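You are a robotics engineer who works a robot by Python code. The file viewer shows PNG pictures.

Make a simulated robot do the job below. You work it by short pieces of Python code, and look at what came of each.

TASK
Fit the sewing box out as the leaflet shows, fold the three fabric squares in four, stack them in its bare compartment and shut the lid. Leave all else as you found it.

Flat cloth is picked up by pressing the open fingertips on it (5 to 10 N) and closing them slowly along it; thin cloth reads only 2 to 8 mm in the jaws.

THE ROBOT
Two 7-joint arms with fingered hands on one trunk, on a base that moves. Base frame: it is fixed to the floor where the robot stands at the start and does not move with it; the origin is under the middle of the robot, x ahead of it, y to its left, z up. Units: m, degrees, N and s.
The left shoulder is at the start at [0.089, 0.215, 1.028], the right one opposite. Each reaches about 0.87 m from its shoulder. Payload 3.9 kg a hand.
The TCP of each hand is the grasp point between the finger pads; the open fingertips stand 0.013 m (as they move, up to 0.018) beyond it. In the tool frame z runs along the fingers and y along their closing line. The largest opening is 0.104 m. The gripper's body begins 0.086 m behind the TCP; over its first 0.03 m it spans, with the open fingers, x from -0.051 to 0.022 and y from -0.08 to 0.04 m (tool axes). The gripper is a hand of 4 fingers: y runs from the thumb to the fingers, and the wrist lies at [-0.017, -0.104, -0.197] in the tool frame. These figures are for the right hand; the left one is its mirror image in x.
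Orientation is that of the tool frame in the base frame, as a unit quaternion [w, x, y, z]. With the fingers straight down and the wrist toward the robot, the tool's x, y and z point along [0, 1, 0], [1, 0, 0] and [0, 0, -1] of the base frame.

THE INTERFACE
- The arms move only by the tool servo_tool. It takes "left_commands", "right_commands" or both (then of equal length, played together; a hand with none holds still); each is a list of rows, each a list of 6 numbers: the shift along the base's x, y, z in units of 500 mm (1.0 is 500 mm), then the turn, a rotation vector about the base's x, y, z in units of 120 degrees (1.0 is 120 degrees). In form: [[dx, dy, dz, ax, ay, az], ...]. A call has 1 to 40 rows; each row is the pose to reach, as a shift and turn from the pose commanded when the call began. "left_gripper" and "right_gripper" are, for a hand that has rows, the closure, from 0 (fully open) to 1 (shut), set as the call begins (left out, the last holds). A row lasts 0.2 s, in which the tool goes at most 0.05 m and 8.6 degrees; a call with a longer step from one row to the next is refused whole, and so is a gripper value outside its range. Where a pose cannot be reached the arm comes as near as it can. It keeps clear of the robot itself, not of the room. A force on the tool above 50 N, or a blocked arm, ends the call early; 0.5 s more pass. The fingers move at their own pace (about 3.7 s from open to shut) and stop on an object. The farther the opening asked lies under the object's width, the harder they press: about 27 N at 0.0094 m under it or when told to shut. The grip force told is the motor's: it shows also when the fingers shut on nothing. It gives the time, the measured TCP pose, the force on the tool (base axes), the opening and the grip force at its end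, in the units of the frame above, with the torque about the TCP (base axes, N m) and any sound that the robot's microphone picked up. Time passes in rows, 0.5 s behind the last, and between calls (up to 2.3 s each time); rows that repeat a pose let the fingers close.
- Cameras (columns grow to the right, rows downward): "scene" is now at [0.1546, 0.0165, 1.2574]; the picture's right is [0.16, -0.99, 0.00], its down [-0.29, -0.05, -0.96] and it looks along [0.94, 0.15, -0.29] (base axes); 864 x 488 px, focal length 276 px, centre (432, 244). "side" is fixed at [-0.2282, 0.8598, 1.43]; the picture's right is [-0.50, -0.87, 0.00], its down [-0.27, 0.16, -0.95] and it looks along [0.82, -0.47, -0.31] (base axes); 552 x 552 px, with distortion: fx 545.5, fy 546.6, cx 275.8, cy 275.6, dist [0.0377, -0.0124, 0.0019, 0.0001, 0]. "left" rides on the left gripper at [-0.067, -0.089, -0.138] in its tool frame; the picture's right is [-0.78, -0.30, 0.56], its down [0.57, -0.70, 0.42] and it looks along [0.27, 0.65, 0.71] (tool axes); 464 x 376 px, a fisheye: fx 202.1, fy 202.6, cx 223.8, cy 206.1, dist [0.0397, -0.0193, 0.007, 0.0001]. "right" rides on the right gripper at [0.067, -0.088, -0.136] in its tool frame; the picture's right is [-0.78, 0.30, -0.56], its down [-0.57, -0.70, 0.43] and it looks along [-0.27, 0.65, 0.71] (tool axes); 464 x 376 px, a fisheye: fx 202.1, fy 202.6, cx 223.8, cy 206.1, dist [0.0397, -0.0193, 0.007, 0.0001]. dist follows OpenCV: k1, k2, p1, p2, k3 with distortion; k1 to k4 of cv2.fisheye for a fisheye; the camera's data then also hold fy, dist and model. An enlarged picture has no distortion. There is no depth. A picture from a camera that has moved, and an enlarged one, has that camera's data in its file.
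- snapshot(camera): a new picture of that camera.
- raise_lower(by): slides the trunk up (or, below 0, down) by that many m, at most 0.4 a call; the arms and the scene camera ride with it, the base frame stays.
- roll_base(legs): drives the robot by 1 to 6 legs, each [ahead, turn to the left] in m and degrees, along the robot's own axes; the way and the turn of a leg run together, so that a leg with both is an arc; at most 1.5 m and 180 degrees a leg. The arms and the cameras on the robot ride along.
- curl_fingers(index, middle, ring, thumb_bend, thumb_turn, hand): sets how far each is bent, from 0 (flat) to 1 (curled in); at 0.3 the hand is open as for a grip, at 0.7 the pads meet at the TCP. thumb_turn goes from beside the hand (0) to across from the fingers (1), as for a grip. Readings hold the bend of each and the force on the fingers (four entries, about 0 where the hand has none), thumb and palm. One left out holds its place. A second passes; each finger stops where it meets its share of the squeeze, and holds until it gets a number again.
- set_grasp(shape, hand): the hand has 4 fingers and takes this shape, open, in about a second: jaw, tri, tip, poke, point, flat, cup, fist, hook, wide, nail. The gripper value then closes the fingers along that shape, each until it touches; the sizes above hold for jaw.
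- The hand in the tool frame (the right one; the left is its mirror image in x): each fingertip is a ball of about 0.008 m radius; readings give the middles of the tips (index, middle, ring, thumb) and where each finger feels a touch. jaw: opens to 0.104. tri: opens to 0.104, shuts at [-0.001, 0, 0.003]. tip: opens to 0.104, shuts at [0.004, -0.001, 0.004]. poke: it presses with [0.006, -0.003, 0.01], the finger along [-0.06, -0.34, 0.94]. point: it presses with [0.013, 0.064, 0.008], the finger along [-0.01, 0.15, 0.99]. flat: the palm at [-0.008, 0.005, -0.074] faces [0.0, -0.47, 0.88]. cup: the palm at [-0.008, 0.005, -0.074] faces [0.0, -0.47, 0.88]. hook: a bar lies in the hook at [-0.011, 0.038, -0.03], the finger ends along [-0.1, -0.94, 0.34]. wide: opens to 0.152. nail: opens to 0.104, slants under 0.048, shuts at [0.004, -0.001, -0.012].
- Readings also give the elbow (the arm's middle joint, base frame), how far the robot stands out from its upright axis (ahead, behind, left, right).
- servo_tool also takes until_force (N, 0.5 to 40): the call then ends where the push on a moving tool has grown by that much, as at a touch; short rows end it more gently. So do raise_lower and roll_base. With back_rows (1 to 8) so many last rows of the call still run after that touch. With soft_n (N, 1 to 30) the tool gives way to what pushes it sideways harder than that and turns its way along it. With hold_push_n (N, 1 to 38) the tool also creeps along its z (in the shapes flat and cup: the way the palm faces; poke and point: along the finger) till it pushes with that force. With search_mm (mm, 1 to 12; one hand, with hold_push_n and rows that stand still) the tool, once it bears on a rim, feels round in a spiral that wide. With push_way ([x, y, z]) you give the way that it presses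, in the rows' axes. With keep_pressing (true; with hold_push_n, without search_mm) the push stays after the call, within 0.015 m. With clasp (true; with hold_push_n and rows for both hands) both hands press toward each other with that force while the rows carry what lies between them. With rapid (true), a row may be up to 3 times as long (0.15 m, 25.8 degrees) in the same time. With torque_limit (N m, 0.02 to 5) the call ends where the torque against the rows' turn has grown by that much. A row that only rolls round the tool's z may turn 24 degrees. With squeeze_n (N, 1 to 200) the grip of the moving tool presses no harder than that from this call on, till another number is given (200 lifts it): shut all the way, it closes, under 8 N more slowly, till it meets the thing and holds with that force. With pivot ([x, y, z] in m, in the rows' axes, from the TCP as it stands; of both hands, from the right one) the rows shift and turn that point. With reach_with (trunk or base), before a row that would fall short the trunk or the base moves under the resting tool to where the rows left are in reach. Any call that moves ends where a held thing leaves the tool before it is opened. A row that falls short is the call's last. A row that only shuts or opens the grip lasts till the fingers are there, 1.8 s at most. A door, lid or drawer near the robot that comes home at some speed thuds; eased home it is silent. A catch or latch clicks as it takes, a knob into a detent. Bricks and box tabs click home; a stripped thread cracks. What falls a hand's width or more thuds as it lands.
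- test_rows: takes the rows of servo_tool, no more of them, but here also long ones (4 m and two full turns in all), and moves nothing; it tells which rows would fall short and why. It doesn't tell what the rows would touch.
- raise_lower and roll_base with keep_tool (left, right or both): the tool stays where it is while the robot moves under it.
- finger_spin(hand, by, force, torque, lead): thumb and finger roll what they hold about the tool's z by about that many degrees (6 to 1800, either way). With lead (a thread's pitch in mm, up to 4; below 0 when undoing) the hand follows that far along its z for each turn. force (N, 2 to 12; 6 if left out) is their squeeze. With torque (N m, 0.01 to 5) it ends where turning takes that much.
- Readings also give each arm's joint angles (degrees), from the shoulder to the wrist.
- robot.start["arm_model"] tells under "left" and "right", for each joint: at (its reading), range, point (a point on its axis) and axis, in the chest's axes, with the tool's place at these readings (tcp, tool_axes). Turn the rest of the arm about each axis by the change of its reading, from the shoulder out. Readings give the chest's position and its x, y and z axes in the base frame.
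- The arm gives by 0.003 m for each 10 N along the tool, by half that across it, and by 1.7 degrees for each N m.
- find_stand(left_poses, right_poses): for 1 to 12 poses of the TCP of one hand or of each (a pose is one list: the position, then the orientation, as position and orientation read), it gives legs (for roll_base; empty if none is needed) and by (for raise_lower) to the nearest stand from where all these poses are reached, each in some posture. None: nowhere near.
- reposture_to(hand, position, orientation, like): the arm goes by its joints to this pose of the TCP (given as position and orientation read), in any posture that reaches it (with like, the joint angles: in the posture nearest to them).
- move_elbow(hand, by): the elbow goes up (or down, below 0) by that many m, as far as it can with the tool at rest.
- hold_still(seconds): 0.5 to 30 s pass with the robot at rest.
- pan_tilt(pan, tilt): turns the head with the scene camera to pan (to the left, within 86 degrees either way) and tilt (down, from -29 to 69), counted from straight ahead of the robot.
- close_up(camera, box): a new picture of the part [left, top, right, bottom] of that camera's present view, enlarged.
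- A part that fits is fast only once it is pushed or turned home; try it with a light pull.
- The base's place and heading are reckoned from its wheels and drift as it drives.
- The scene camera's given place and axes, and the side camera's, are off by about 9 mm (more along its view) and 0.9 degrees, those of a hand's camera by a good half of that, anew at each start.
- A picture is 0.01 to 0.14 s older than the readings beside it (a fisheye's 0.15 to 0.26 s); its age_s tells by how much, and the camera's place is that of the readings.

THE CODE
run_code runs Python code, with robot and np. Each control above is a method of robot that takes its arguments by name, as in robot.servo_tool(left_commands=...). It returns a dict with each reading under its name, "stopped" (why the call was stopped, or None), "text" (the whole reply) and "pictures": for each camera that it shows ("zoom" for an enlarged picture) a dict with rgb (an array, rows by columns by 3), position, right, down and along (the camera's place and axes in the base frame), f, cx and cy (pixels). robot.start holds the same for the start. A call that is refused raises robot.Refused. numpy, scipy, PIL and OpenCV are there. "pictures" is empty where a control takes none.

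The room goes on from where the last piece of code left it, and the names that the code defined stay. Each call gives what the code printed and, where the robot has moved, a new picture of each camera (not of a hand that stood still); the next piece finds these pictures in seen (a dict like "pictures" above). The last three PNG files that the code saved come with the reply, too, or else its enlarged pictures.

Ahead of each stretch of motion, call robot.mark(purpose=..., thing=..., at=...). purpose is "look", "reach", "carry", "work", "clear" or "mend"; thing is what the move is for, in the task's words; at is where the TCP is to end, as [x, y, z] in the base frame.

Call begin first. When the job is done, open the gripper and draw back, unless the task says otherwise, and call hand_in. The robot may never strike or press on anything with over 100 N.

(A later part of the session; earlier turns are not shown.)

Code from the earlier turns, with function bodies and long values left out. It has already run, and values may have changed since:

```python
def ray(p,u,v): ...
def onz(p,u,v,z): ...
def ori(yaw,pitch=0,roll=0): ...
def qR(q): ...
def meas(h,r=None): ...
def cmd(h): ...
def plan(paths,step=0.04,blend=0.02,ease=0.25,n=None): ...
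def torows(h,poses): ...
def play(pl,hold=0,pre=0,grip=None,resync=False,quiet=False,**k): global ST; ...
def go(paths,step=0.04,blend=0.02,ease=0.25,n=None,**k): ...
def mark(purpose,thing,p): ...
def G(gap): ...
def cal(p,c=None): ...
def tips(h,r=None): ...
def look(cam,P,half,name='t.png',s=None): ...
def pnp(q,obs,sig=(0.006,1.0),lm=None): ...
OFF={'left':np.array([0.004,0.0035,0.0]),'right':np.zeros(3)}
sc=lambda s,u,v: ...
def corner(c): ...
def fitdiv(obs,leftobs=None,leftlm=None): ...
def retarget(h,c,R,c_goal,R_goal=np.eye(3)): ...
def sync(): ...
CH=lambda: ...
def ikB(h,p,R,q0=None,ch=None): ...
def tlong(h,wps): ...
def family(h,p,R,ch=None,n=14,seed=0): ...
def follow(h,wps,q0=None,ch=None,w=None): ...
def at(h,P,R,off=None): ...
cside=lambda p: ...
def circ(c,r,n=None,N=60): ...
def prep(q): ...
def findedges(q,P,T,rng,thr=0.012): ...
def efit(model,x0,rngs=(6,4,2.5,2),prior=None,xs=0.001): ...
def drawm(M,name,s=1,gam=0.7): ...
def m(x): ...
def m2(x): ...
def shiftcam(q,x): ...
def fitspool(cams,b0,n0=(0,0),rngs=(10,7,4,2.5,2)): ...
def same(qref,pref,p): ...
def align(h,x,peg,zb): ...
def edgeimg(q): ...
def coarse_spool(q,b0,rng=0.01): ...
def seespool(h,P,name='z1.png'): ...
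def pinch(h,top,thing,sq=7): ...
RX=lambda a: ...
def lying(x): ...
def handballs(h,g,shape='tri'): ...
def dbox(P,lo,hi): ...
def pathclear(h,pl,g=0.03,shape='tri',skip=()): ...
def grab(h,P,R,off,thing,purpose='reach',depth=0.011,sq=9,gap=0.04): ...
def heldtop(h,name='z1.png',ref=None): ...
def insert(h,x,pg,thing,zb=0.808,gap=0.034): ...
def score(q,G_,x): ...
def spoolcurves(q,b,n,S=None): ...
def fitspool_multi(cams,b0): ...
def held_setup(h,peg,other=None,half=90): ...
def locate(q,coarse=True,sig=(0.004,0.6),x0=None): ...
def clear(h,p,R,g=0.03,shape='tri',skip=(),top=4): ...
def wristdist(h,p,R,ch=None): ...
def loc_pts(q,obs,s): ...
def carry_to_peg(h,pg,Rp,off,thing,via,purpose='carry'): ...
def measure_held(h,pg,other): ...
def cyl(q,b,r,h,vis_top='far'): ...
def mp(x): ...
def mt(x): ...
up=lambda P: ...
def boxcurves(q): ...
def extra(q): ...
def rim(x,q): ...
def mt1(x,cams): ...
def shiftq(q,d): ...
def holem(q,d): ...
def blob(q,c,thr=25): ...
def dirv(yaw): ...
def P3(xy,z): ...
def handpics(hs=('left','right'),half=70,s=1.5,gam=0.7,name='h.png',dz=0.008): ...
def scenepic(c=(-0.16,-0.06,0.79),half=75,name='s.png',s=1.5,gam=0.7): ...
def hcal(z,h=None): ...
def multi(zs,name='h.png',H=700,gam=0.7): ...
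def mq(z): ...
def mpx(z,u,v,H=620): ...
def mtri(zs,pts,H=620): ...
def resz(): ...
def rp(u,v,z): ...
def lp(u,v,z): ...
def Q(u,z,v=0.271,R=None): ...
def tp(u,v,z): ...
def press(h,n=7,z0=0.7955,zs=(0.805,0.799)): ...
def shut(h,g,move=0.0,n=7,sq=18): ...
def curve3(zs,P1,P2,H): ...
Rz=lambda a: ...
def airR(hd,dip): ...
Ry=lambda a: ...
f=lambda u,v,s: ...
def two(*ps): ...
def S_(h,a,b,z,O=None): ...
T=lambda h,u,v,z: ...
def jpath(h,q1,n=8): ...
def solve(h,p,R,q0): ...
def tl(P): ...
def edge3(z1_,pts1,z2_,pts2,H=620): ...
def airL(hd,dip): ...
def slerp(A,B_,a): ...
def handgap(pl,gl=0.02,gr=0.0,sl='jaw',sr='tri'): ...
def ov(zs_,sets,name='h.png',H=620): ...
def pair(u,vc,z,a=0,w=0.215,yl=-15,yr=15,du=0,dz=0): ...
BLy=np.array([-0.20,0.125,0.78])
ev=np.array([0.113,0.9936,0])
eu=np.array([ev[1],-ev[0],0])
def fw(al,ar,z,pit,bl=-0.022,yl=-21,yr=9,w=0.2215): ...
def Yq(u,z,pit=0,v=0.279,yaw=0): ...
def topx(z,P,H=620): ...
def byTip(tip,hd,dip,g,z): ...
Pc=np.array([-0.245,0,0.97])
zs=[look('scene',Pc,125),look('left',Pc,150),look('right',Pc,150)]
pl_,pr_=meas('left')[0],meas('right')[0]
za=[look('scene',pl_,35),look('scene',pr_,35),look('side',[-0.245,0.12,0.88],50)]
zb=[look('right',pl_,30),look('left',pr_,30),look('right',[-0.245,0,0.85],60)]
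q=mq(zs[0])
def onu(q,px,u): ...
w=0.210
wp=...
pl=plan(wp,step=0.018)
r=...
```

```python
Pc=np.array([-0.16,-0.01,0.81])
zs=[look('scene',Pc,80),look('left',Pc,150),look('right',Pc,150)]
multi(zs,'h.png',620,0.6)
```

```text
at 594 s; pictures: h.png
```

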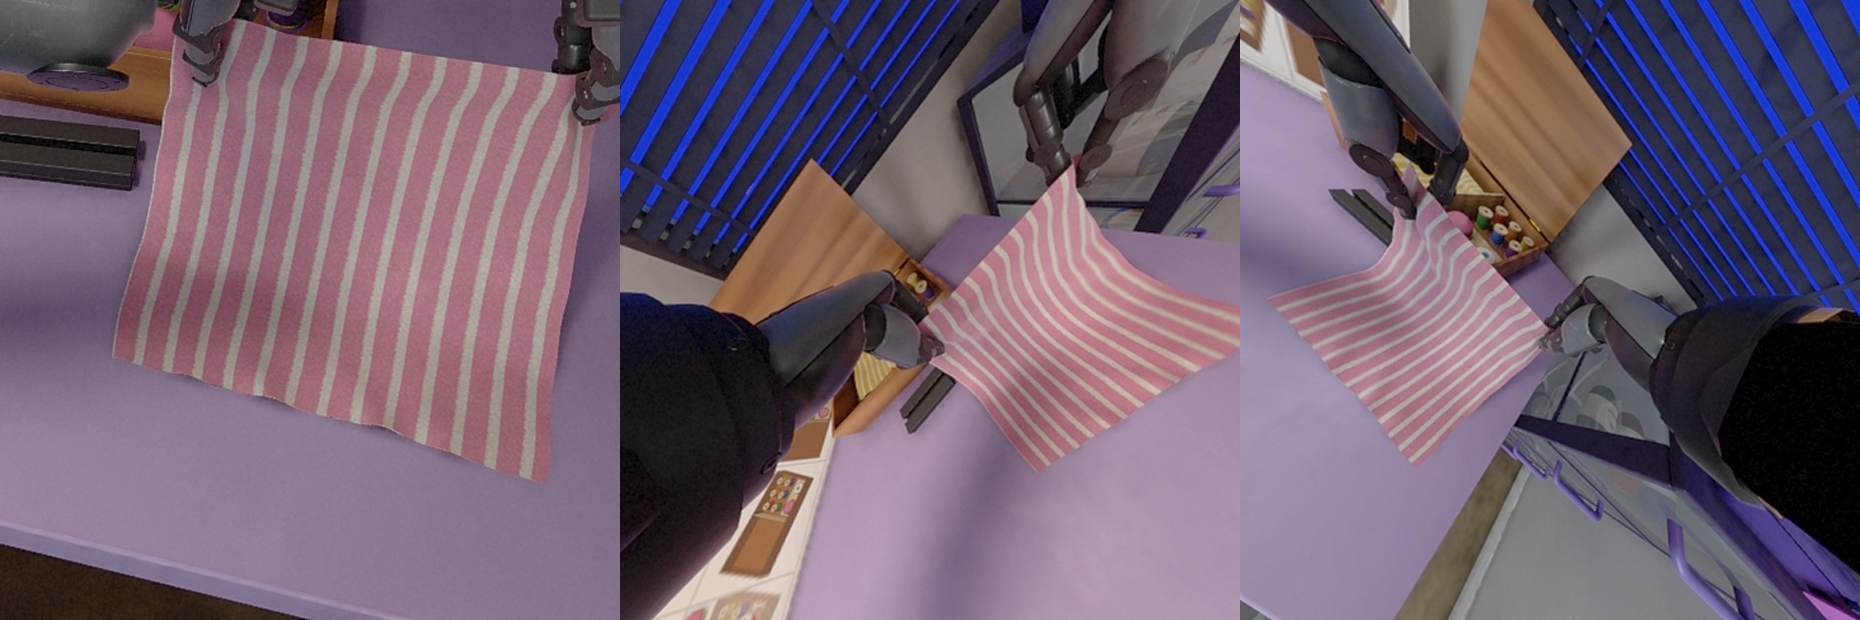

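```python
BLp,e=mtri(zs,[(113,356),(1038,472),(1269,298)]); print('BL',BLp,e, onz(mq(zs[0]),*mpx(zs[0],113,356),0.780))
BRp,e=mtri(zs,[(547,482),None,(1416,466)]); print('BR',BRp,e, onz(mq(zs[0]),*mpx(zs[0],547,482),0.780))
print(np.linalg.norm(BLp-BRp))
pl_,pr_=meas('left')[0],meas('right')[0]
za=[look('scene',pl_,25),look('right',pl_,30),look('scene',pr_,25)]
multi(za,'h.png',620,0.6)
```

```text
BL [-0.2012  0.1009  0.7865] [2.3 4.  4.3] [-0.1997  0.1027  0.78  ]
BR [-0.2217 -0.1485  0.7807] [2.8 2.8] [-0.2215 -0.1516  0.78  ]
0.25032192971121203
at 594 s; pictures: h.png
```

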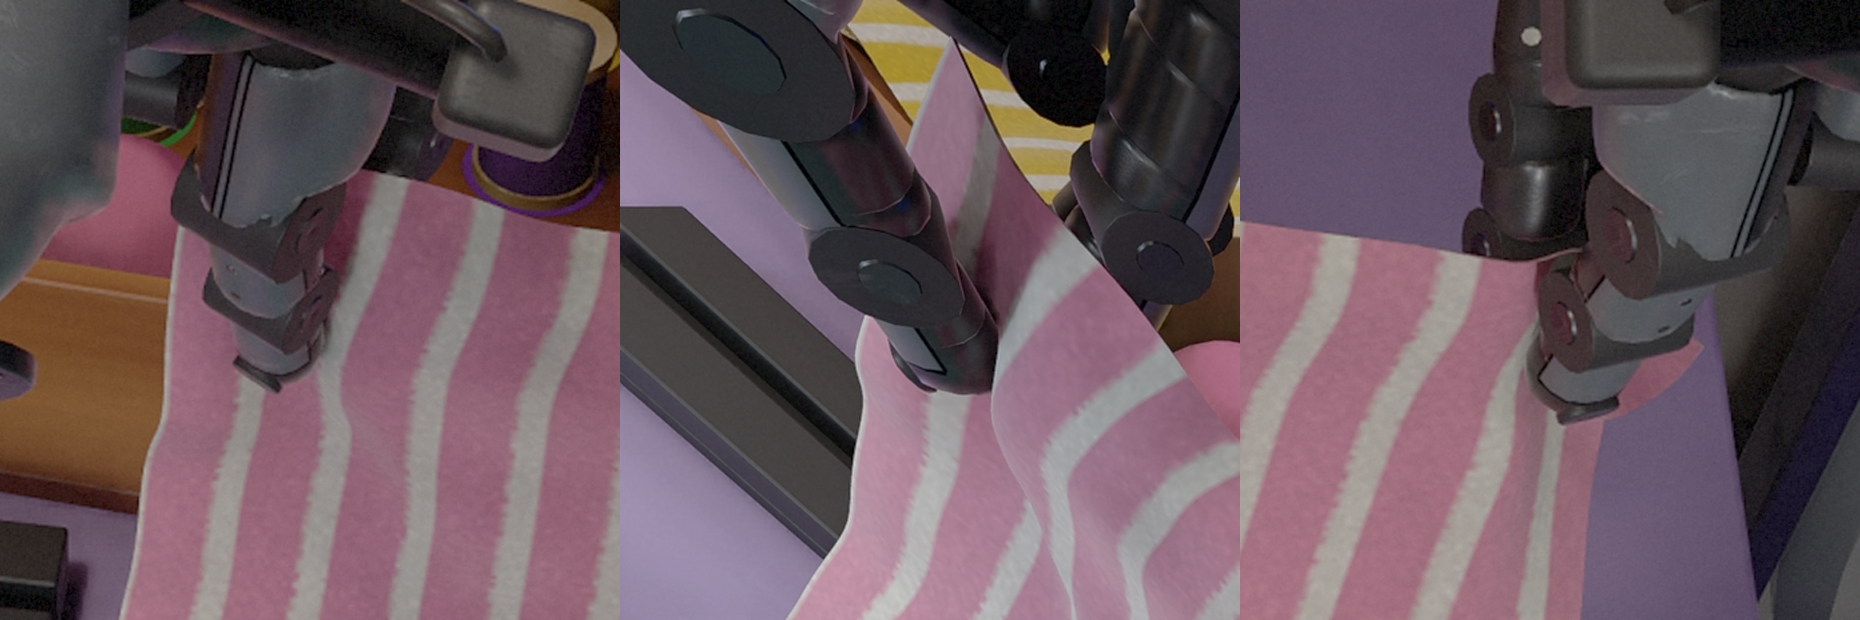

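```python
BLy=np.array([-0.200,0.102,0.78]); BRy=np.array([-0.2215,-0.150,0.78]); ev=(BLy-BRy)/np.linalg.norm(BLy-BRy); eu=np.array([ev[1],-ev[0],0])
def fp(al,zl,ar,zr,pit,bl=-0.019,br=-0.232): return {'left':(S_('left',al,bl,zl),ori(-20,pit)),'right':(S_('right',ar,br,zr),ori(10,pit))}
wp=two(fp(0.138,0.882,0.158,0.895,4,-0.018),fp(0.104,0.863,0.105,0.873,14),fp(0.072,0.841,0.058,0.846,25),fp(0.057,0.825,0.037,0.827,32))
pl=plan(wp,step=0.016); hg=handgap(pl,0,0,'tri','tri'); print(len(pl['left']),[x[1] for x in hg],min(hg))
r=robot.test_rows(**{h+'_commands':torows(h,P) for h,P in pl.items()}); print(r['text'].split('\n')[0])
if r['text'].startswith('every'):
    mark('work','pink fabric square',wp['left'][-1][0]); r=play(pl,hold=1)
```

```text
16 [0.21, 0.21, 0.209, 0.208, 0.207, 0.206, 0.206, 0.205, 0.205, 0.205, 0.206, 0.206, 0.206, 0.206, 0.206, 0.206] (0.072, 0.21)
every row is in reach
t 597.6 stopped None chest [-0.6693 -0.011   1.153 ]
  left p [-0.1475  0.0744  0.8248] yaw -20.0 z [ 0.497 -0.177 -0.849] off [ 0.4  0.2 -0.2] F [ 0.1 -0.8  0.1] gap 0.0 grip 18.1 ff [0.0, 0.0, 0.0, 0.0, 0.0, 0.1] 
    q [40.5, 65.4, -85.1, 118.6, -36.0, -46.6, 109.2] elbow [-0.45  0.45  1.06]
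  right p [-0.1842 -0.1282  0.8268] yaw 10.2 z [ 0.523  0.091 -0.848] off [ 0.6  0.4 -0.2] F [-0.6  0.9  0.1] gap 0.0 grip 17.8 ff [0.0, 0.0, 0.0, 0.0, 0.0, 0.0] 
    q [13.3, 64.4, -64.7, 126.4, -39.7, -54.5, 98.3] elbow [-0.52 -0.48  1.01]
  >> left joints allow a turn about the tool's z of: [340.0, -130.0]
  >> right joints allow a turn about the tool's z of: [120.0, -330.0]
at 598 s; pictures: scene, right, left, side
```

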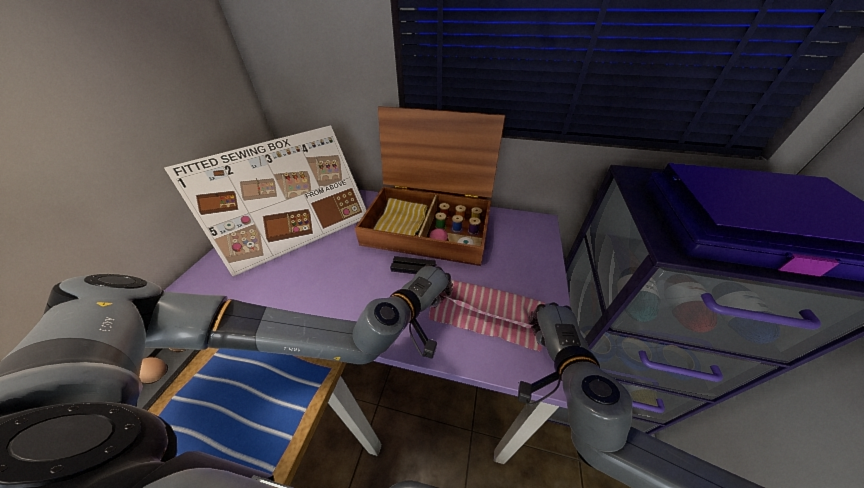

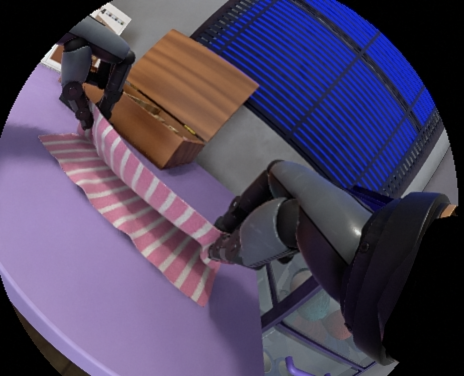

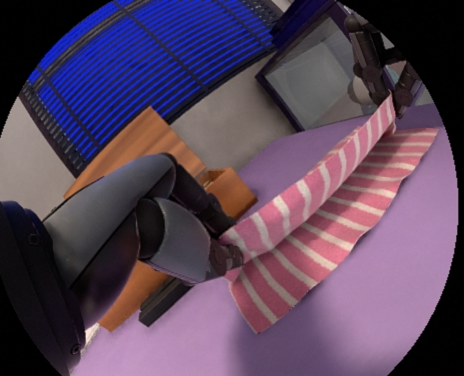

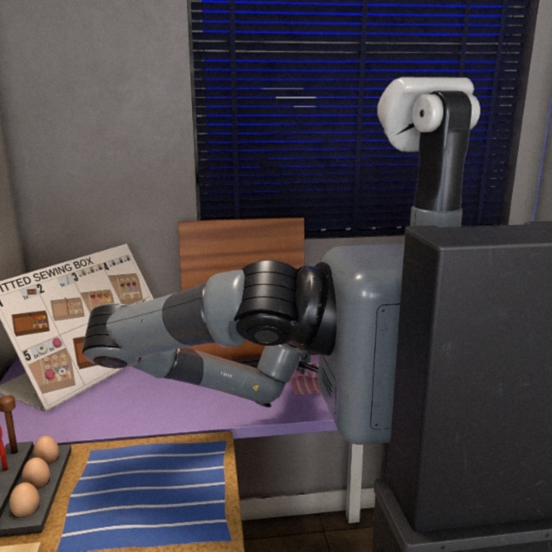

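```python
Pc=np.array([-0.16,-0.02,0.80])
zs=[look('scene',Pc,80),look('left',Pc,130),look('right',Pc,130)]
multi(zs,'h.png',620,0.6)
```

```text
at 598 s; pictures: h.png
```

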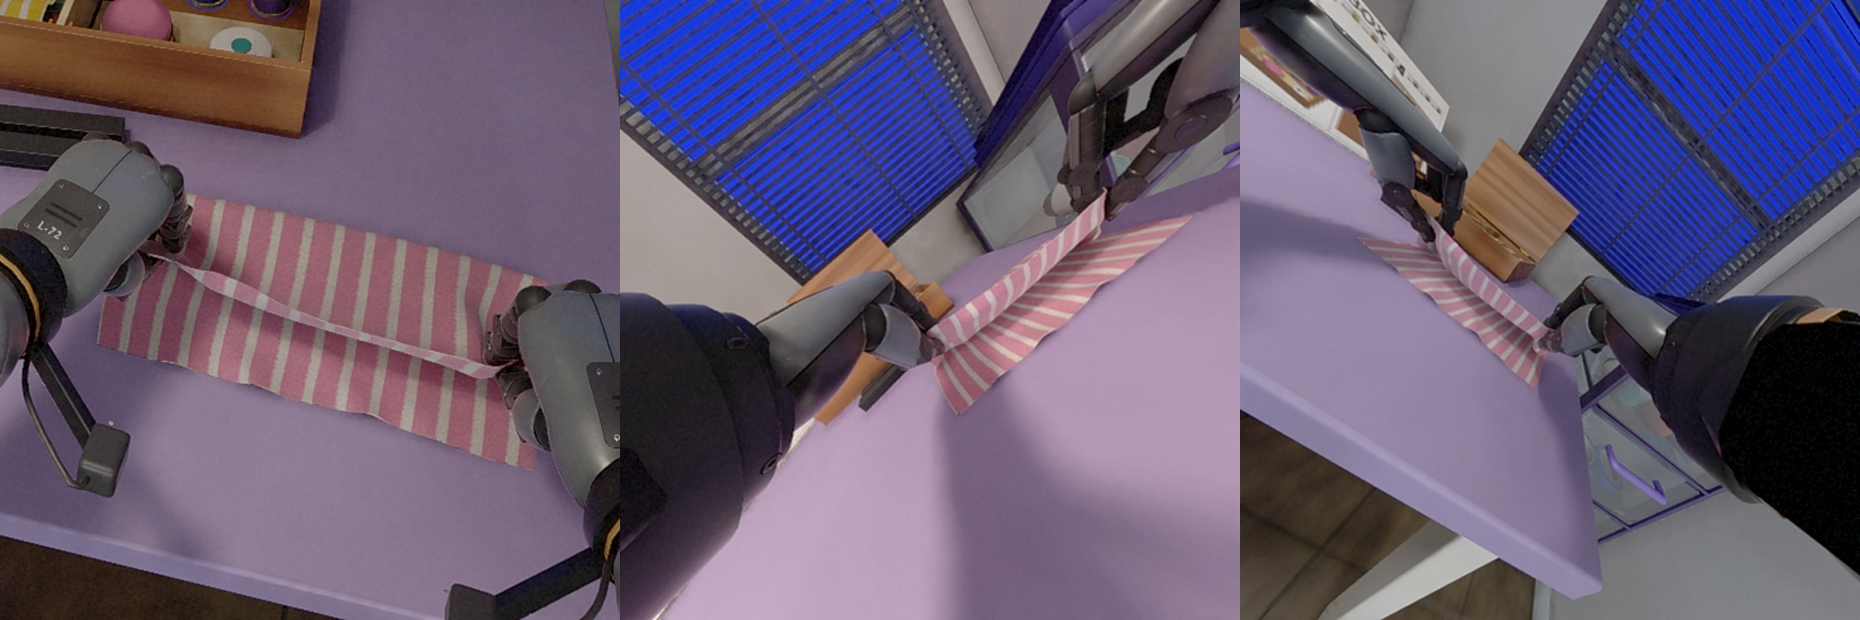

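```python
q=mq(zs[0])
def ab(P): d=P-BLy; return round(d@eu,4),round(d@ev,4),round(P[2],4)
for nm,a,z in [('BL',(97,343),0.78),('BR',(531,471),0.78),('crL',(195,195),0.796),('crM',(370,233),0.796),('crR',(543,278),0.796)]: print(nm,ab(onz(q,*mpx(zs[0],*a),z)))
for P,e in edge3(zs[0],[(200,281),(260,303),(330,330),(400,354),(470,375)],zs[1],[(930,328),(985,283),(1030,247),(1075,212),(1103,190)]): print('top edge',ab(P),round(e*1000,1))
```

```text
BL (np.float64(0.0004), np.float64(0.0014), np.float64(0.78))
BR (np.float64(-0.0009), np.float64(-0.2538), np.float64(0.78))
crL (np.float64(0.1181), np.float64(-0.0281), np.float64(0.796))
crM (np.float64(0.1226), np.float64(-0.1442), np.float64(0.796))
crR (np.float64(0.121), np.float64(-0.2517), np.float64(0.796))
top edge (np.float64(0.0136), np.float64(-0.057), np.float64(0.853)) 0.4
top edge (np.float64(0.0095), np.float64(-0.0917), np.float64(0.8538)) 0.0
top edge (np.float64(0.0038), np.float64(-0.1313), np.float64(0.8547)) 0.0
top edge (np.float64(0.0012), np.float64(-0.1688), np.float64(0.8541)) 0.1
top edge (np.float64(0.0074), np.float64(-0.2048), np.float64(0.8481)) 3.0
at 598 s; pictures: none, as the robot has not moved
```

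```python
fin=fp(0.045,0.806,0.022,0.809,35,-0.019,-0.233)
mark('work','pink fabric square',fin['left'][0])
r=go(two(fin),step=0.008,quiet=True); print(r['stopped'],[np.round(r[h+'_ft_force'],1) for h in('left','right')])
offs=[(0,0,35),(0,0,35),(0,0.001,35),(0.002,0.003,35),(0.006,0.008,34),(0.011,0.015,32),(0.017,0.023,29),(0.023,0.032,26),(0.028,0.042,23),(0.031,0.052,20)]
plr={h:[(fin[h][0]-b*eu+[0,0,z],ori(y,pt)) for b,z,pt in offs] for h,y in(('left',-20),('right',10))}
mark('clear','pink fabric square',plr['left'][-1][0])
r=play(plr,grip={'left':G(0.026),'right':G(0.026)})
```

```text
None [array([-0.4, -0.7,  0.3]), array([-0.1,  1.2,  0.1])]
t 602.4 stopped None chest [-0.6694 -0.011   1.1537]
  left p [-0.1899  0.078   0.8575] yaw -20.0 z [ 0.323 -0.117 -0.939] off [ 0.8  0.1 -0.5] F [ 0.  -0.6 -0.1] gap 0.0266 grip 0.1 ff [0.0, 0.1, 0.0, 0.1, 0.1, 0.0] 
    q [48.6, 72.9, -88.5, 134.3, -12.3, -52.1, 95.8] elbow [-0.45  0.46  1.11]
  right p [-0.2305 -0.1259  0.8607] yaw 10.3 z [ 0.336  0.06  -0.94 ] off [ 0.3 -0.2 -0.3] F [-0.7  0.1  0.2] gap 0.026 grip 0.1 ff [0.0, 0.0, 0.0, 0.0, 0.0, 0.0] 
    q [14.9, 69.6, -63.2, 142.4, -18.1, -64.6, 84.9] elbow [-0.52 -0.49  1.04]
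  >> left joints allow a turn about the tool's z of: [270.0, -90.0]
  >> right joints allow a turn about the tool's z of: [90.0, -70.0]
at 602 s; pictures: scene, right, left, side
```

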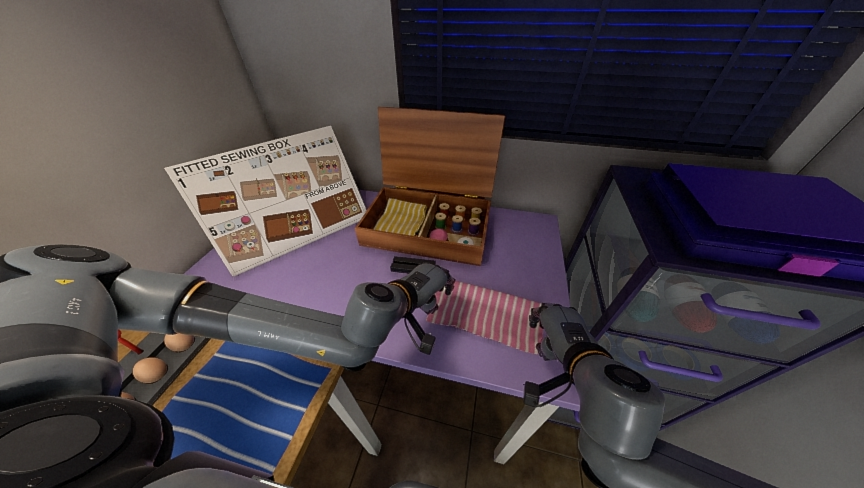

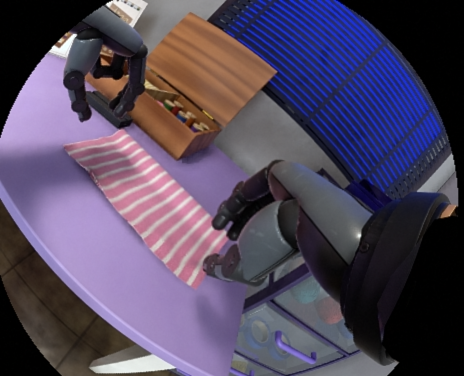

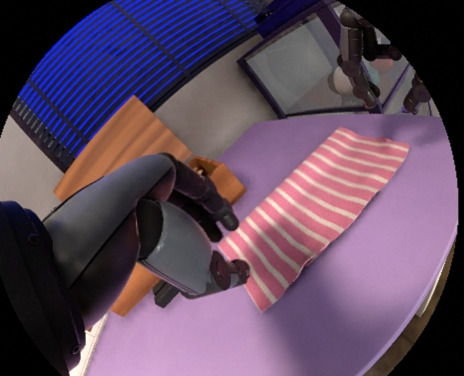

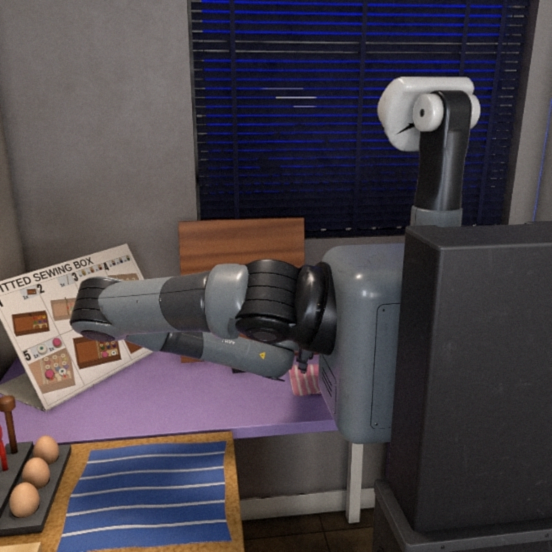

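```python
Pc=np.array([-0.16,-0.02,0.79])
zs=[look('scene',Pc,80),look('left',Pc,130),look('right',Pc,130)]
multi(zs,'h.png',620,0.6)
```

```text
at 602 s; pictures: h.png
```

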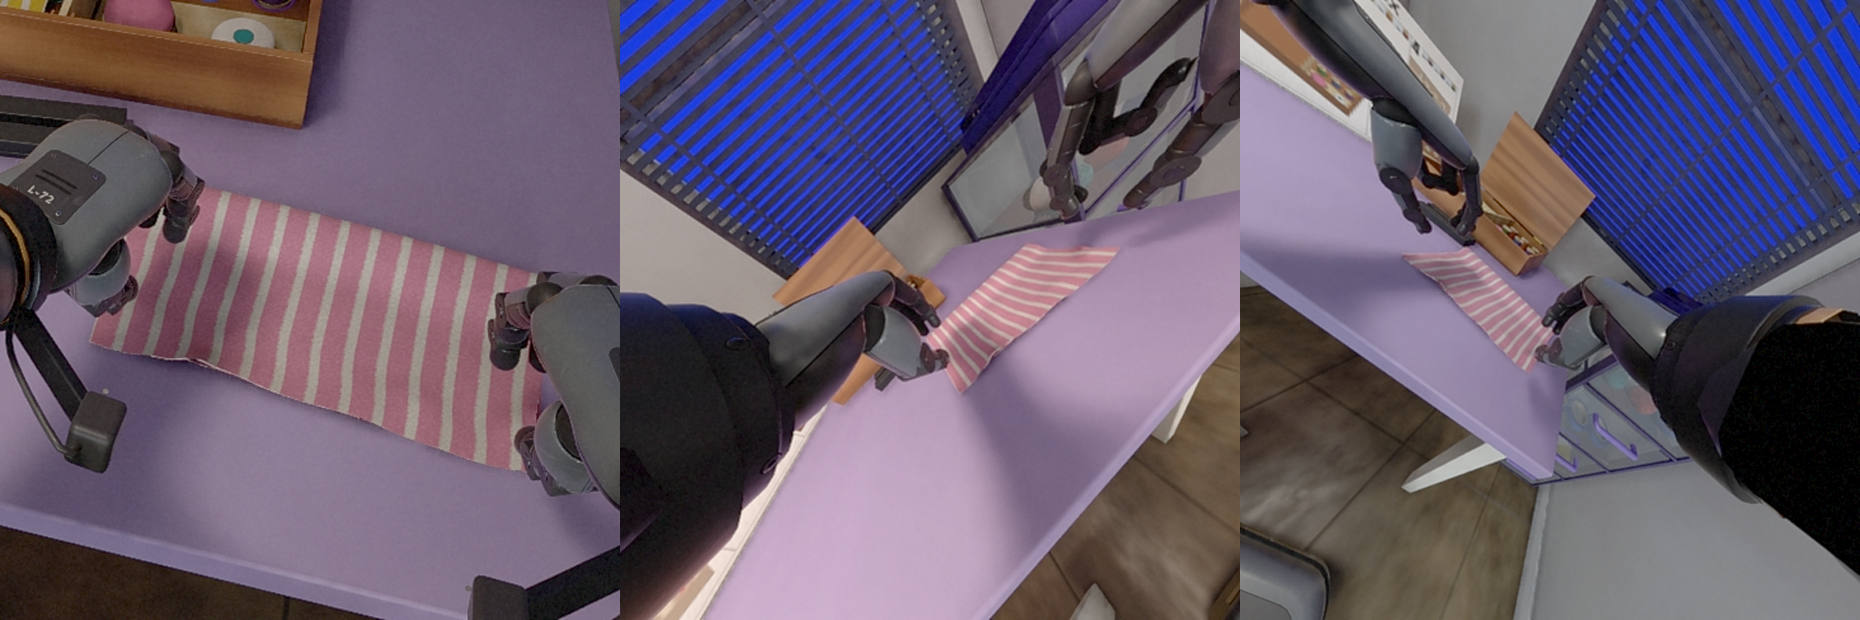

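```python
q=mq(zs[0])
for nm,a,z in [('TL',(90,341),0.783),('Tm',(320,405),0.783),('TR',(522,472),0.783),('crL',(215,191),0.79),('crM',(375,229),0.79),('crR',(535,274),0.79)]: print(nm,ab(onz(q,*mpx(zs[0],*a),z)))
print('TL',ab(mtri(zs,[(90,341),(961,392),(1402,258)])[0]),'TR',ab(mtri(zs,[(524,473),(1119,251),(1528,370)])[0]))
print('crR',ab(onz(mq(zs[1]),*mpx(zs[1],1028,245),0.788)),'crL',ab(onz(mq(zs[2]),*mpx(zs[2],1466,248),0.788)))
yawS=np.degrees(np.arctan2(-ev[1],-ev[0])); print(yawS)
pM=S_('left',0.054,-0.125,0.835); print(pM)
wp={'left':[(np.array([-0.175,0.03,0.872]),ori(-60,8)),(pM+[0,0,0.02],ori(yawS+6,1)),(pM,ori(yawS))],'right':[(np.array([-0.215,-0.19,0.89]),ori(18,12)),(np.array([-0.19,-0.215,0.90]),ori(22,6))]}
pl=plan(wp,step=0.03); hg=handgap(pl,0.08,0.026,'jaw','tri'); print(len(pl['left']),min(hg),hg[-1])
r=robot.test_rows(**{h+'_commands':torows(h,P) for h,P in pl.items()}); print(r['text'].split('\n')[0])
```

```text
TL (np.float64(-0.0077), np.float64(0.0044), np.float64(0.783))
Tm (np.float64(-0.0057), np.float64(-0.1354), np.float64(0.783))
TR (np.float64(-0.0104), np.float64(-0.2478), np.float64(0.783))
crL (np.float64(0.1223), np.float64(-0.0397), np.float64(0.79))
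crM (np.float64(0.1239), np.float64(-0.1469), np.float64(0.79))
crR (np.float64(0.12), np.float64(-0.2474), np.float64(0.79))
TL (np.float64(-0.0082), np.float64(0.0019), np.float64(0.784)) TR (np.float64(-0.0117), np.float64(-0.2471), np.float64(0.7899))
crR (np.float64(0.1248), np.float64(-0.2669), np.float64(0.788)) crL (np.float64(0.1309), np.float64(0.0262), np.float64(0.788))
-94.87652109716421
[-0.1598 -0.0311  0.835 ]
19 (0.074, 0.189) (0.083, 0.197)
every row is in reach
at 602 s; pictures: scene, side
```

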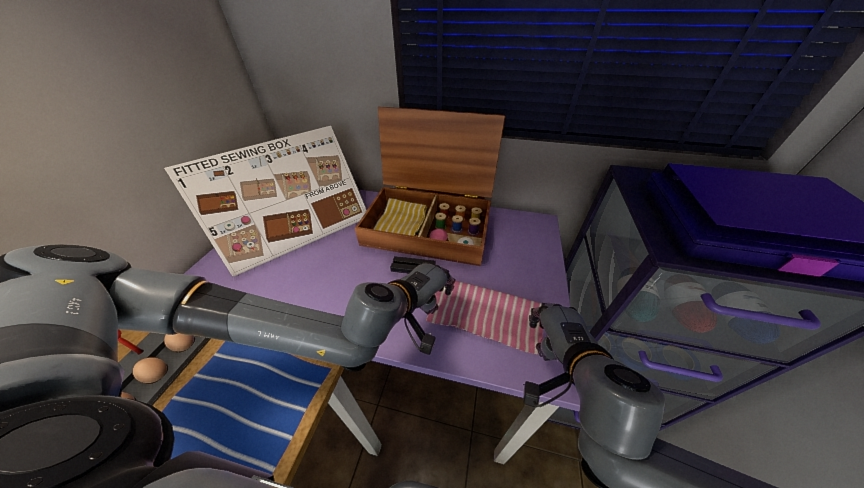

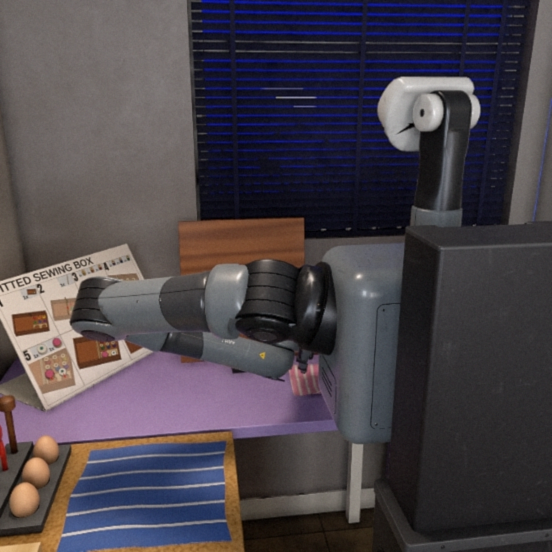

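```python
mark('reach','pink fabric square',P3(pM,0.7955))
ST=robot.set_grasp(shape='jaw',hand='left')
r=play(pl,grip={'left':G(0.08)})
print(tips('left').round(4))
```

```text
t 607.9 stopped None chest [-0.6693 -0.011   1.1532]
  left p [-0.1595 -0.0318  0.8342] yaw -94.6 z [-0.004 -0.001 -1.   ] off [ 0.3 -0.7 -0.8] F [-0.1 -0.3  0. ] gap 0.0805 grip 0.0 ff [0.0, 0.0, 0.0, 0.0, 0.0, 0.0] 
    q [115.5, 29.2, -145.6, 97.3, 41.2, 28.6, 52.2] elbow [-0.32  0.22  1.29]
  right p [-0.1897 -0.2149  0.8999] yaw 22.0 z [ 0.095  0.04  -0.995] off [ 0.3  0.1 -0.1] F [-0.2  0.1  0. ] gap 0.026 grip 0.1 ff [0.1, 0.0, 0.0, 0.0, 0.0, 0.0] 
    q [-1.8, 14.7, -5.3, 138.3, 21.2, -90.5, -1.1] elbow [-0.57 -0.3   0.87]
  >> left joints allow a turn about the tool's z of: [140.0, -180.0]
  >> right joints allow a turn about the tool's z of: [80.0, -220.0]
[[-0.1744 -0.0785  0.8303]
 [-0.1531 -0.0807  0.8307]
 [-0.1289 -0.0824  0.8341]
 [-0.1551  0.0175  0.8319]]
at 608 s; pictures: scene, right, left, side
```

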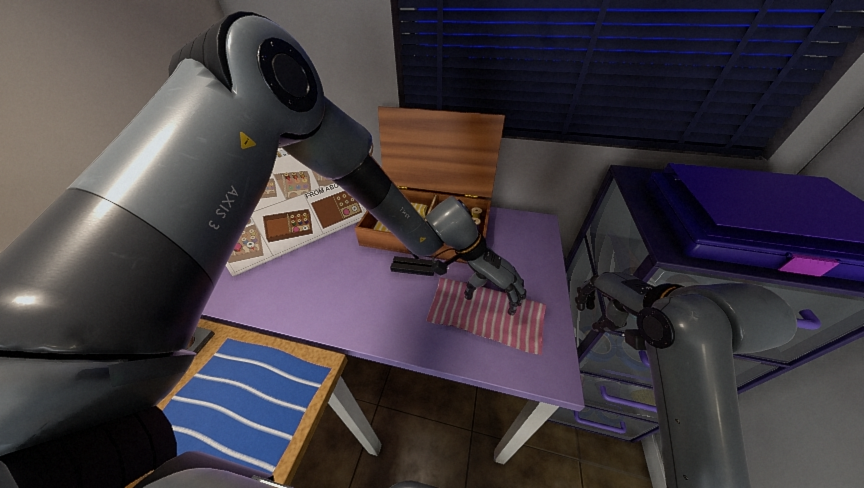

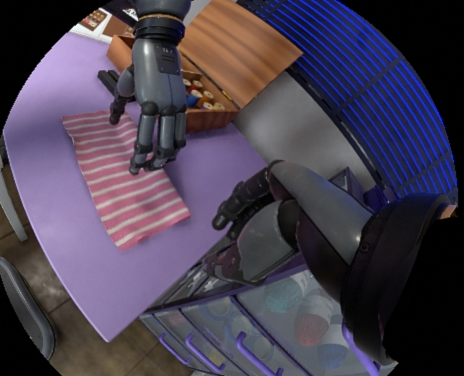

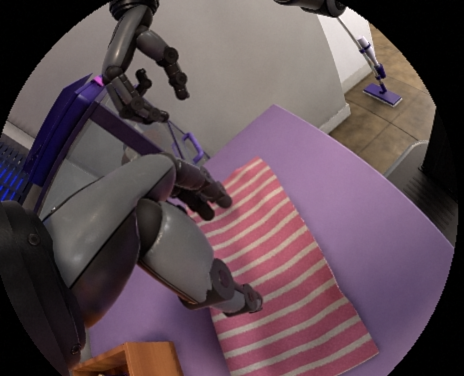

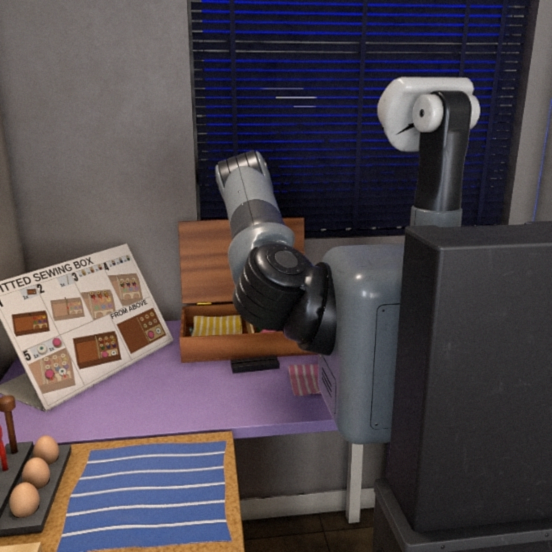

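```python
Pc=np.array([-0.155,-0.03,0.79])
zs=[look('scene',Pc,80),look('left',Pc,150),look('right',Pc,110)]
multi(zs,'h.png',620,0.6)
```

```text
at 608 s; pictures: h.png
```

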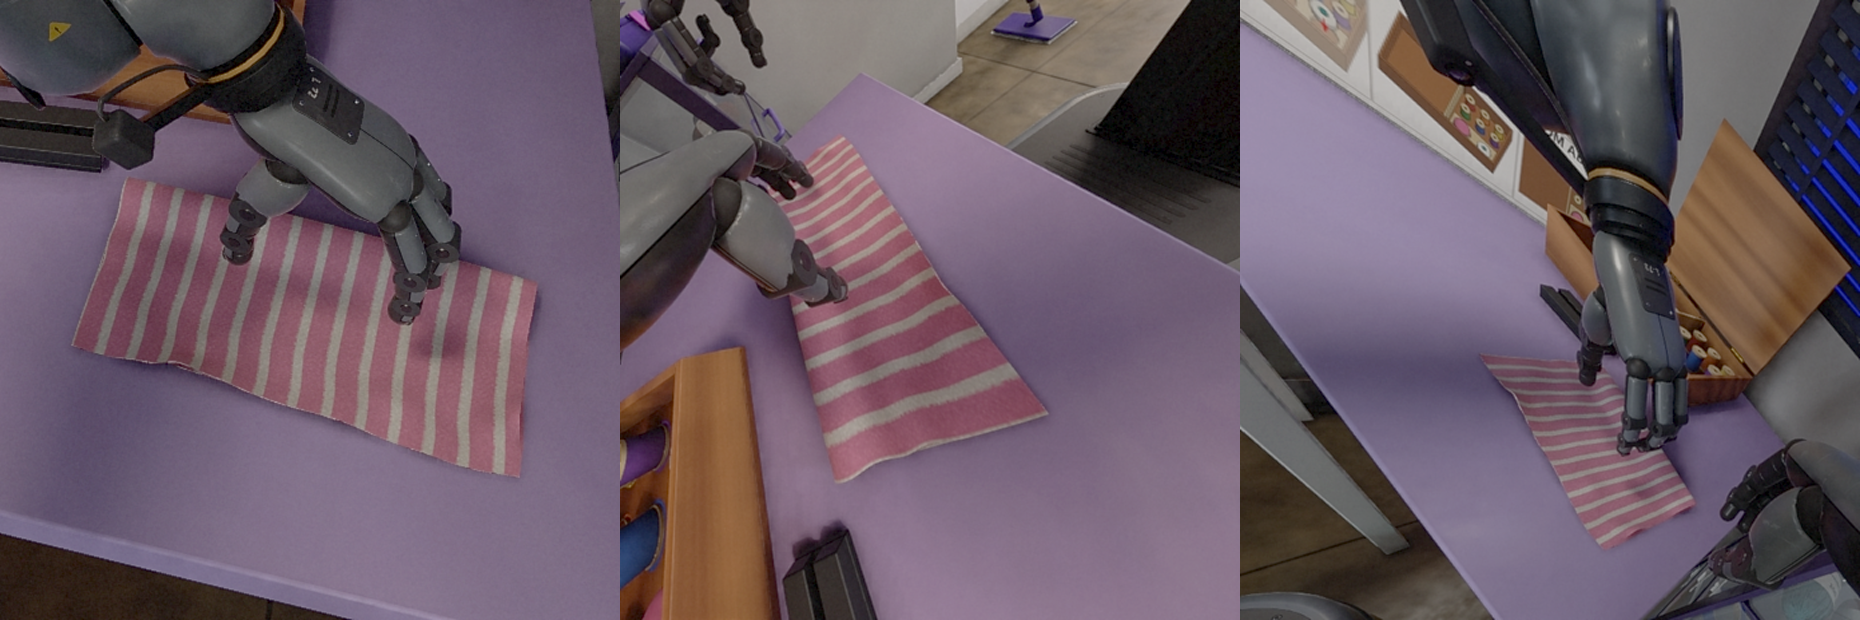

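```python
C=[]
for nm,a in [('TL',[(73,346),(1047,413),(1480,355)]),('crL',[(126,180),(838,481),None]),('crR',[(537,285),None,(1694,503)]),('TR',[(520,477),(841,137),(1606,548)])]:
    P,e=mtri(zs,a); Pz=onz(mq(zs[0]),*mpx(zs[0],*a[0]),0.785 if nm[0]=='T' else 0.789); C.append(Pz); print(nm,ab(P),e,ab(Pz))
print('centre',ab(np.mean(C,0)))
for nm,a in [('thumb',[(238,250),(835,290),(1588,374)]),('index',[(405,308),(800,176),(1630,443)])]:
    P,e=mtri(zs,a); print(nm,ab(P),e)
print([ab(t+OFF['left']) for t in tips('left')])
```

```text
TL (np.float64(-0.0093), np.float64(0.0018), np.float64(0.7881)) [2.2 2.7 4.4] (np.float64(-0.0096), np.float64(0.0035), np.float64(0.785))
crL (np.float64(0.0936), np.float64(0.0012), np.float64(0.8201)) [2.2 2.2] (np.float64(0.1203), np.float64(0.0103), np.float64(0.789))
crR (np.float64(0.1124), np.float64(-0.2571), np.float64(0.7983)) [0.9 0.9] (np.float64(0.1187), np.float64(-0.2591), np.float64(0.789))
TR (np.float64(-0.0057), np.float64(-0.254), np.float64(0.7791)) [2.6 3.1 3.7] (np.float64(-0.0098), np.float64(-0.2551), np.float64(0.785))
centre (np.float64(0.0549), np.float64(-0.1251), np.float64(0.787))
thumb (np.float64(0.0523), np.float64(-0.0788), np.float64(0.8397)) [2.4 4.5 6.4]
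index (np.float64(0.0439), np.float64(-0.1775), np.float64(0.8413)) [4.1 2.6 6.6]
[(np.float64(0.0435), np.float64(-0.1734), np.float64(0.8278)), (np.float64(0.0649), np.float64(-0.1738), np.float64(0.8282)), (np.float64(0.0892), np.float64(-0.1734), np.float64(0.8316)), (np.float64(0.0546), np.float64(-0.0762), np.float64(0.8294))]
at 608 s; pictures: none, as the robot has not moved
```

```python
mark('work','pink fabric square',P3(pM,0.7955))
p,R=cmd('left')
r=press('left',zs=(0.822,0.811,0.803,0.799)); print(r['stopped'],meas('left')[0].round(4),r['left_ft_force'])
r=shut('left',0.08,n=8)
resz(); p,R=cmd('left'); print(p)
r=play({'left':[(P3(p,z),R) for z in (0.801,0.808,0.817,0.828,0.837,0.842)]})
```

```text
None [-0.1596 -0.0325  0.7909] [0.0, 1.0, 7.8]
t 617.7 stopped None chest [-0.6705 -0.0106  1.153 ]
  left p [-0.1593 -0.0322  0.792 ] yaw -94.5 z [ 0.    -0.002 -1.   ] off [ 0.6 -1.  -3.5] F [-0.4  0.6  8.3] gap 0.0022 grip 17.3 ff [0.1, 0.0, 0.0, 0.0, 0.1, 0.1] 
    q [108.3, 27.7, -143.8, 93.3, 41.1, 26.2, 49.3] elbow [-0.3   0.22  1.25]
  >> left_mean force: [-0.27, 0.8, 8.09]
  >> right_mean force: [-0.5, 0.16, 0.2]
  >> left joints allow a turn about the tool's z of: [140.0, -180.0]
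[-0.1593 -0.0322  0.792 ]
t 619.4 stopped None chest [-0.6695 -0.0107  1.1538]
  left p [-0.1594 -0.0316  0.8385] yaw -94.5 z [-0.002 -0.002 -1.   ] off [-0.1  0.6 -3.5] F [-0.  -0.2 -0.1] gap 0.002 grip 18.4 ff [0.0, 0.1, 0.1, 0.0, 0.0, 0.0] 
    q [112.4, 33.1, -141.6, 96.0, 29.9, 27.4, 60.1] elbow [-0.31  0.24  1.28]
  >> left joints allow a turn about the tool's z of: [140.0, -180.0]
at 619 s; pictures: scene, left, side
```

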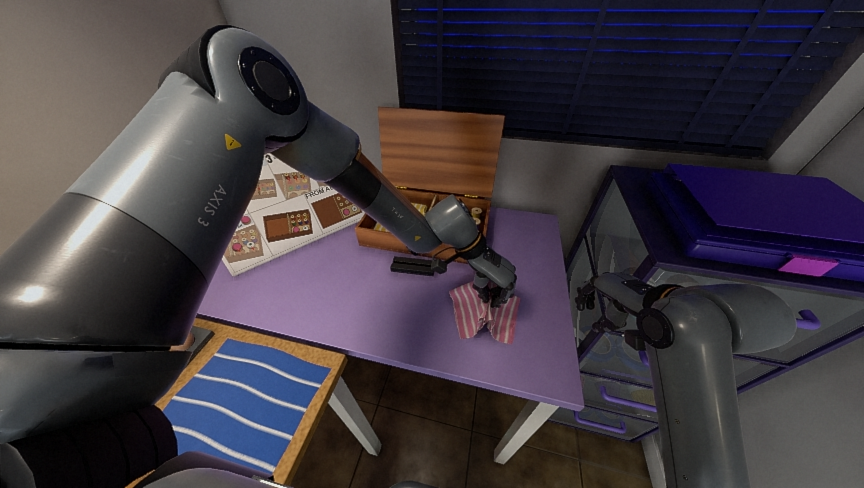

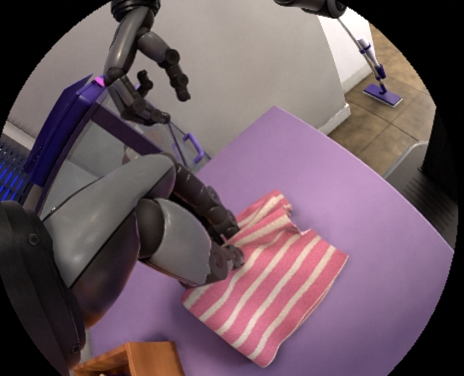

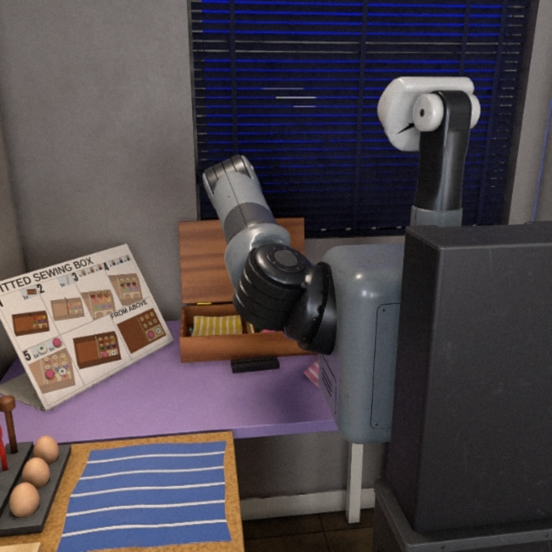

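```python
Pc=np.array([-0.165,-0.03,0.81])
zs=[look('scene',Pc,55),look('left',Pc,110),look('right',Pc,70)]
multi(zs,'h.png',620,0.6)
```

```text
at 619 s; pictures: h.png
```

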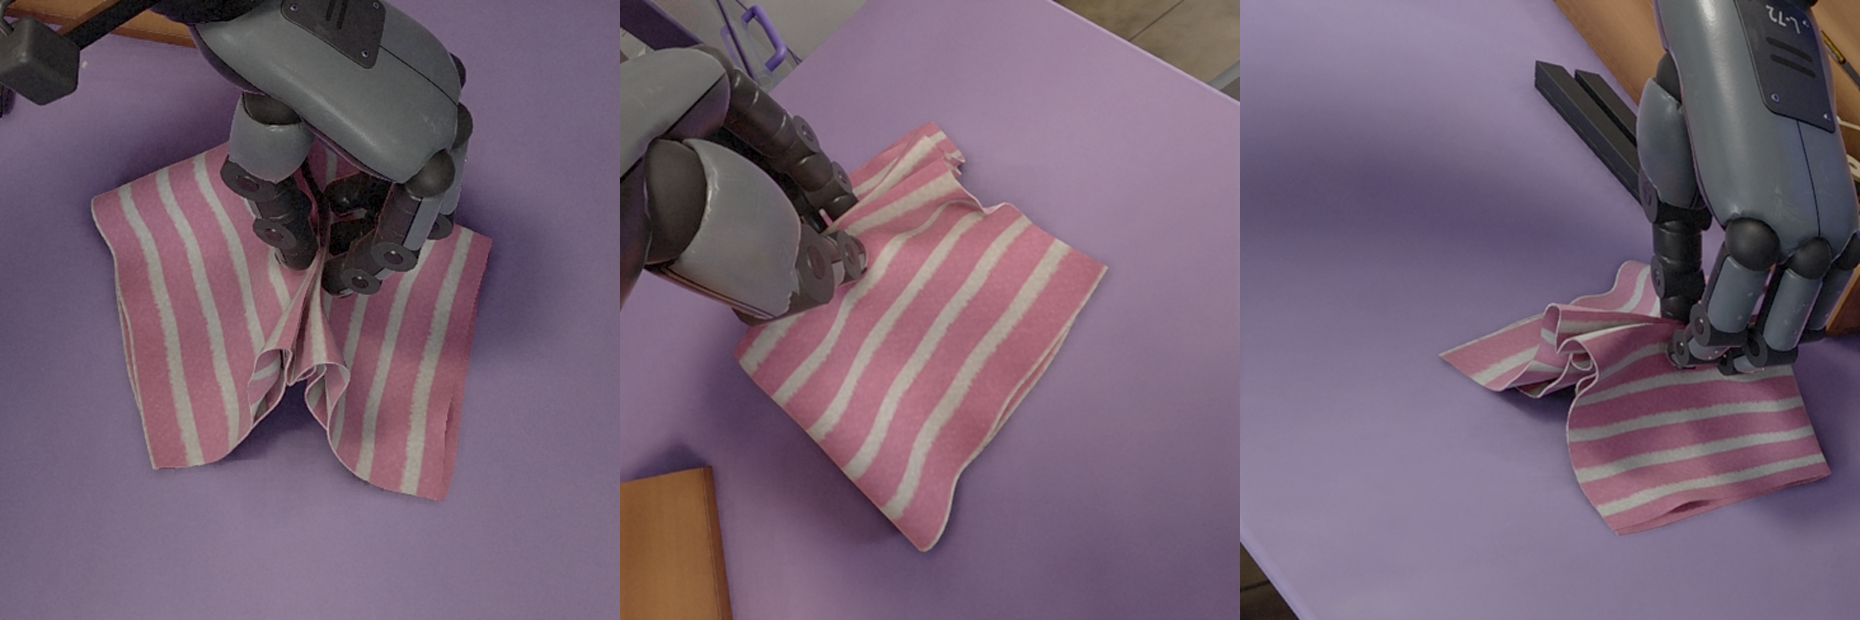

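```python
Pc=np.array([-0.205,-0.025,0.825])
zs=[look('scene',Pc,22),look('left',Pc,45),look('right',Pc,30)]
multi(zs,'h.png',620,0.6)
```

```text
at 619 s; pictures: h.png
```

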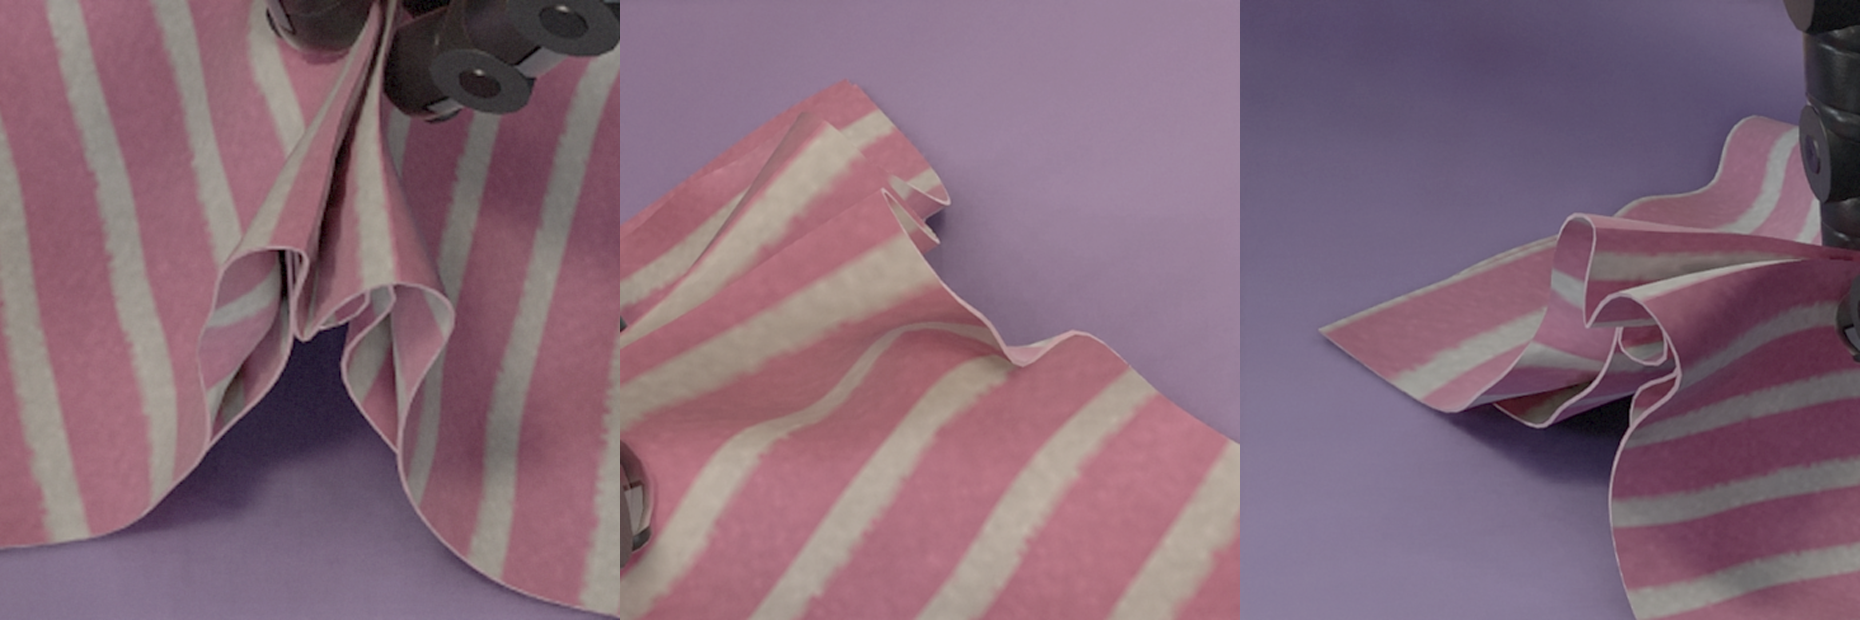

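```python
resz(); p,R=cmd('left')
mark('carry','pink fabric square',[0.135,0.277,0.835])
r=go({'left':[(P3(p,0.935),R)]},step=0.016,hold=1)
```

```text
t 621.4 stopped None chest [-0.6694 -0.0106  1.1539]
  left p [-0.1594 -0.0319  0.935 ] yaw -94.6 z [-0.002 -0.002 -1.   ] off [ 0.  -0.3  0. ] F [-0.1 -0.2 -0.3] gap 0.002 grip 18.1 ff [0.0, 0.0, 0.0, 0.1, 0.0, 0.0] 
    q [117.4, 44.0, -133.7, 96.6, 4.6, 34.3, 84.8] elbow [-0.34  0.28  1.32]
  >> left joints allow a turn about the tool's z of: [300.0, -110.0]
at 622 s; pictures: scene, left, side
```

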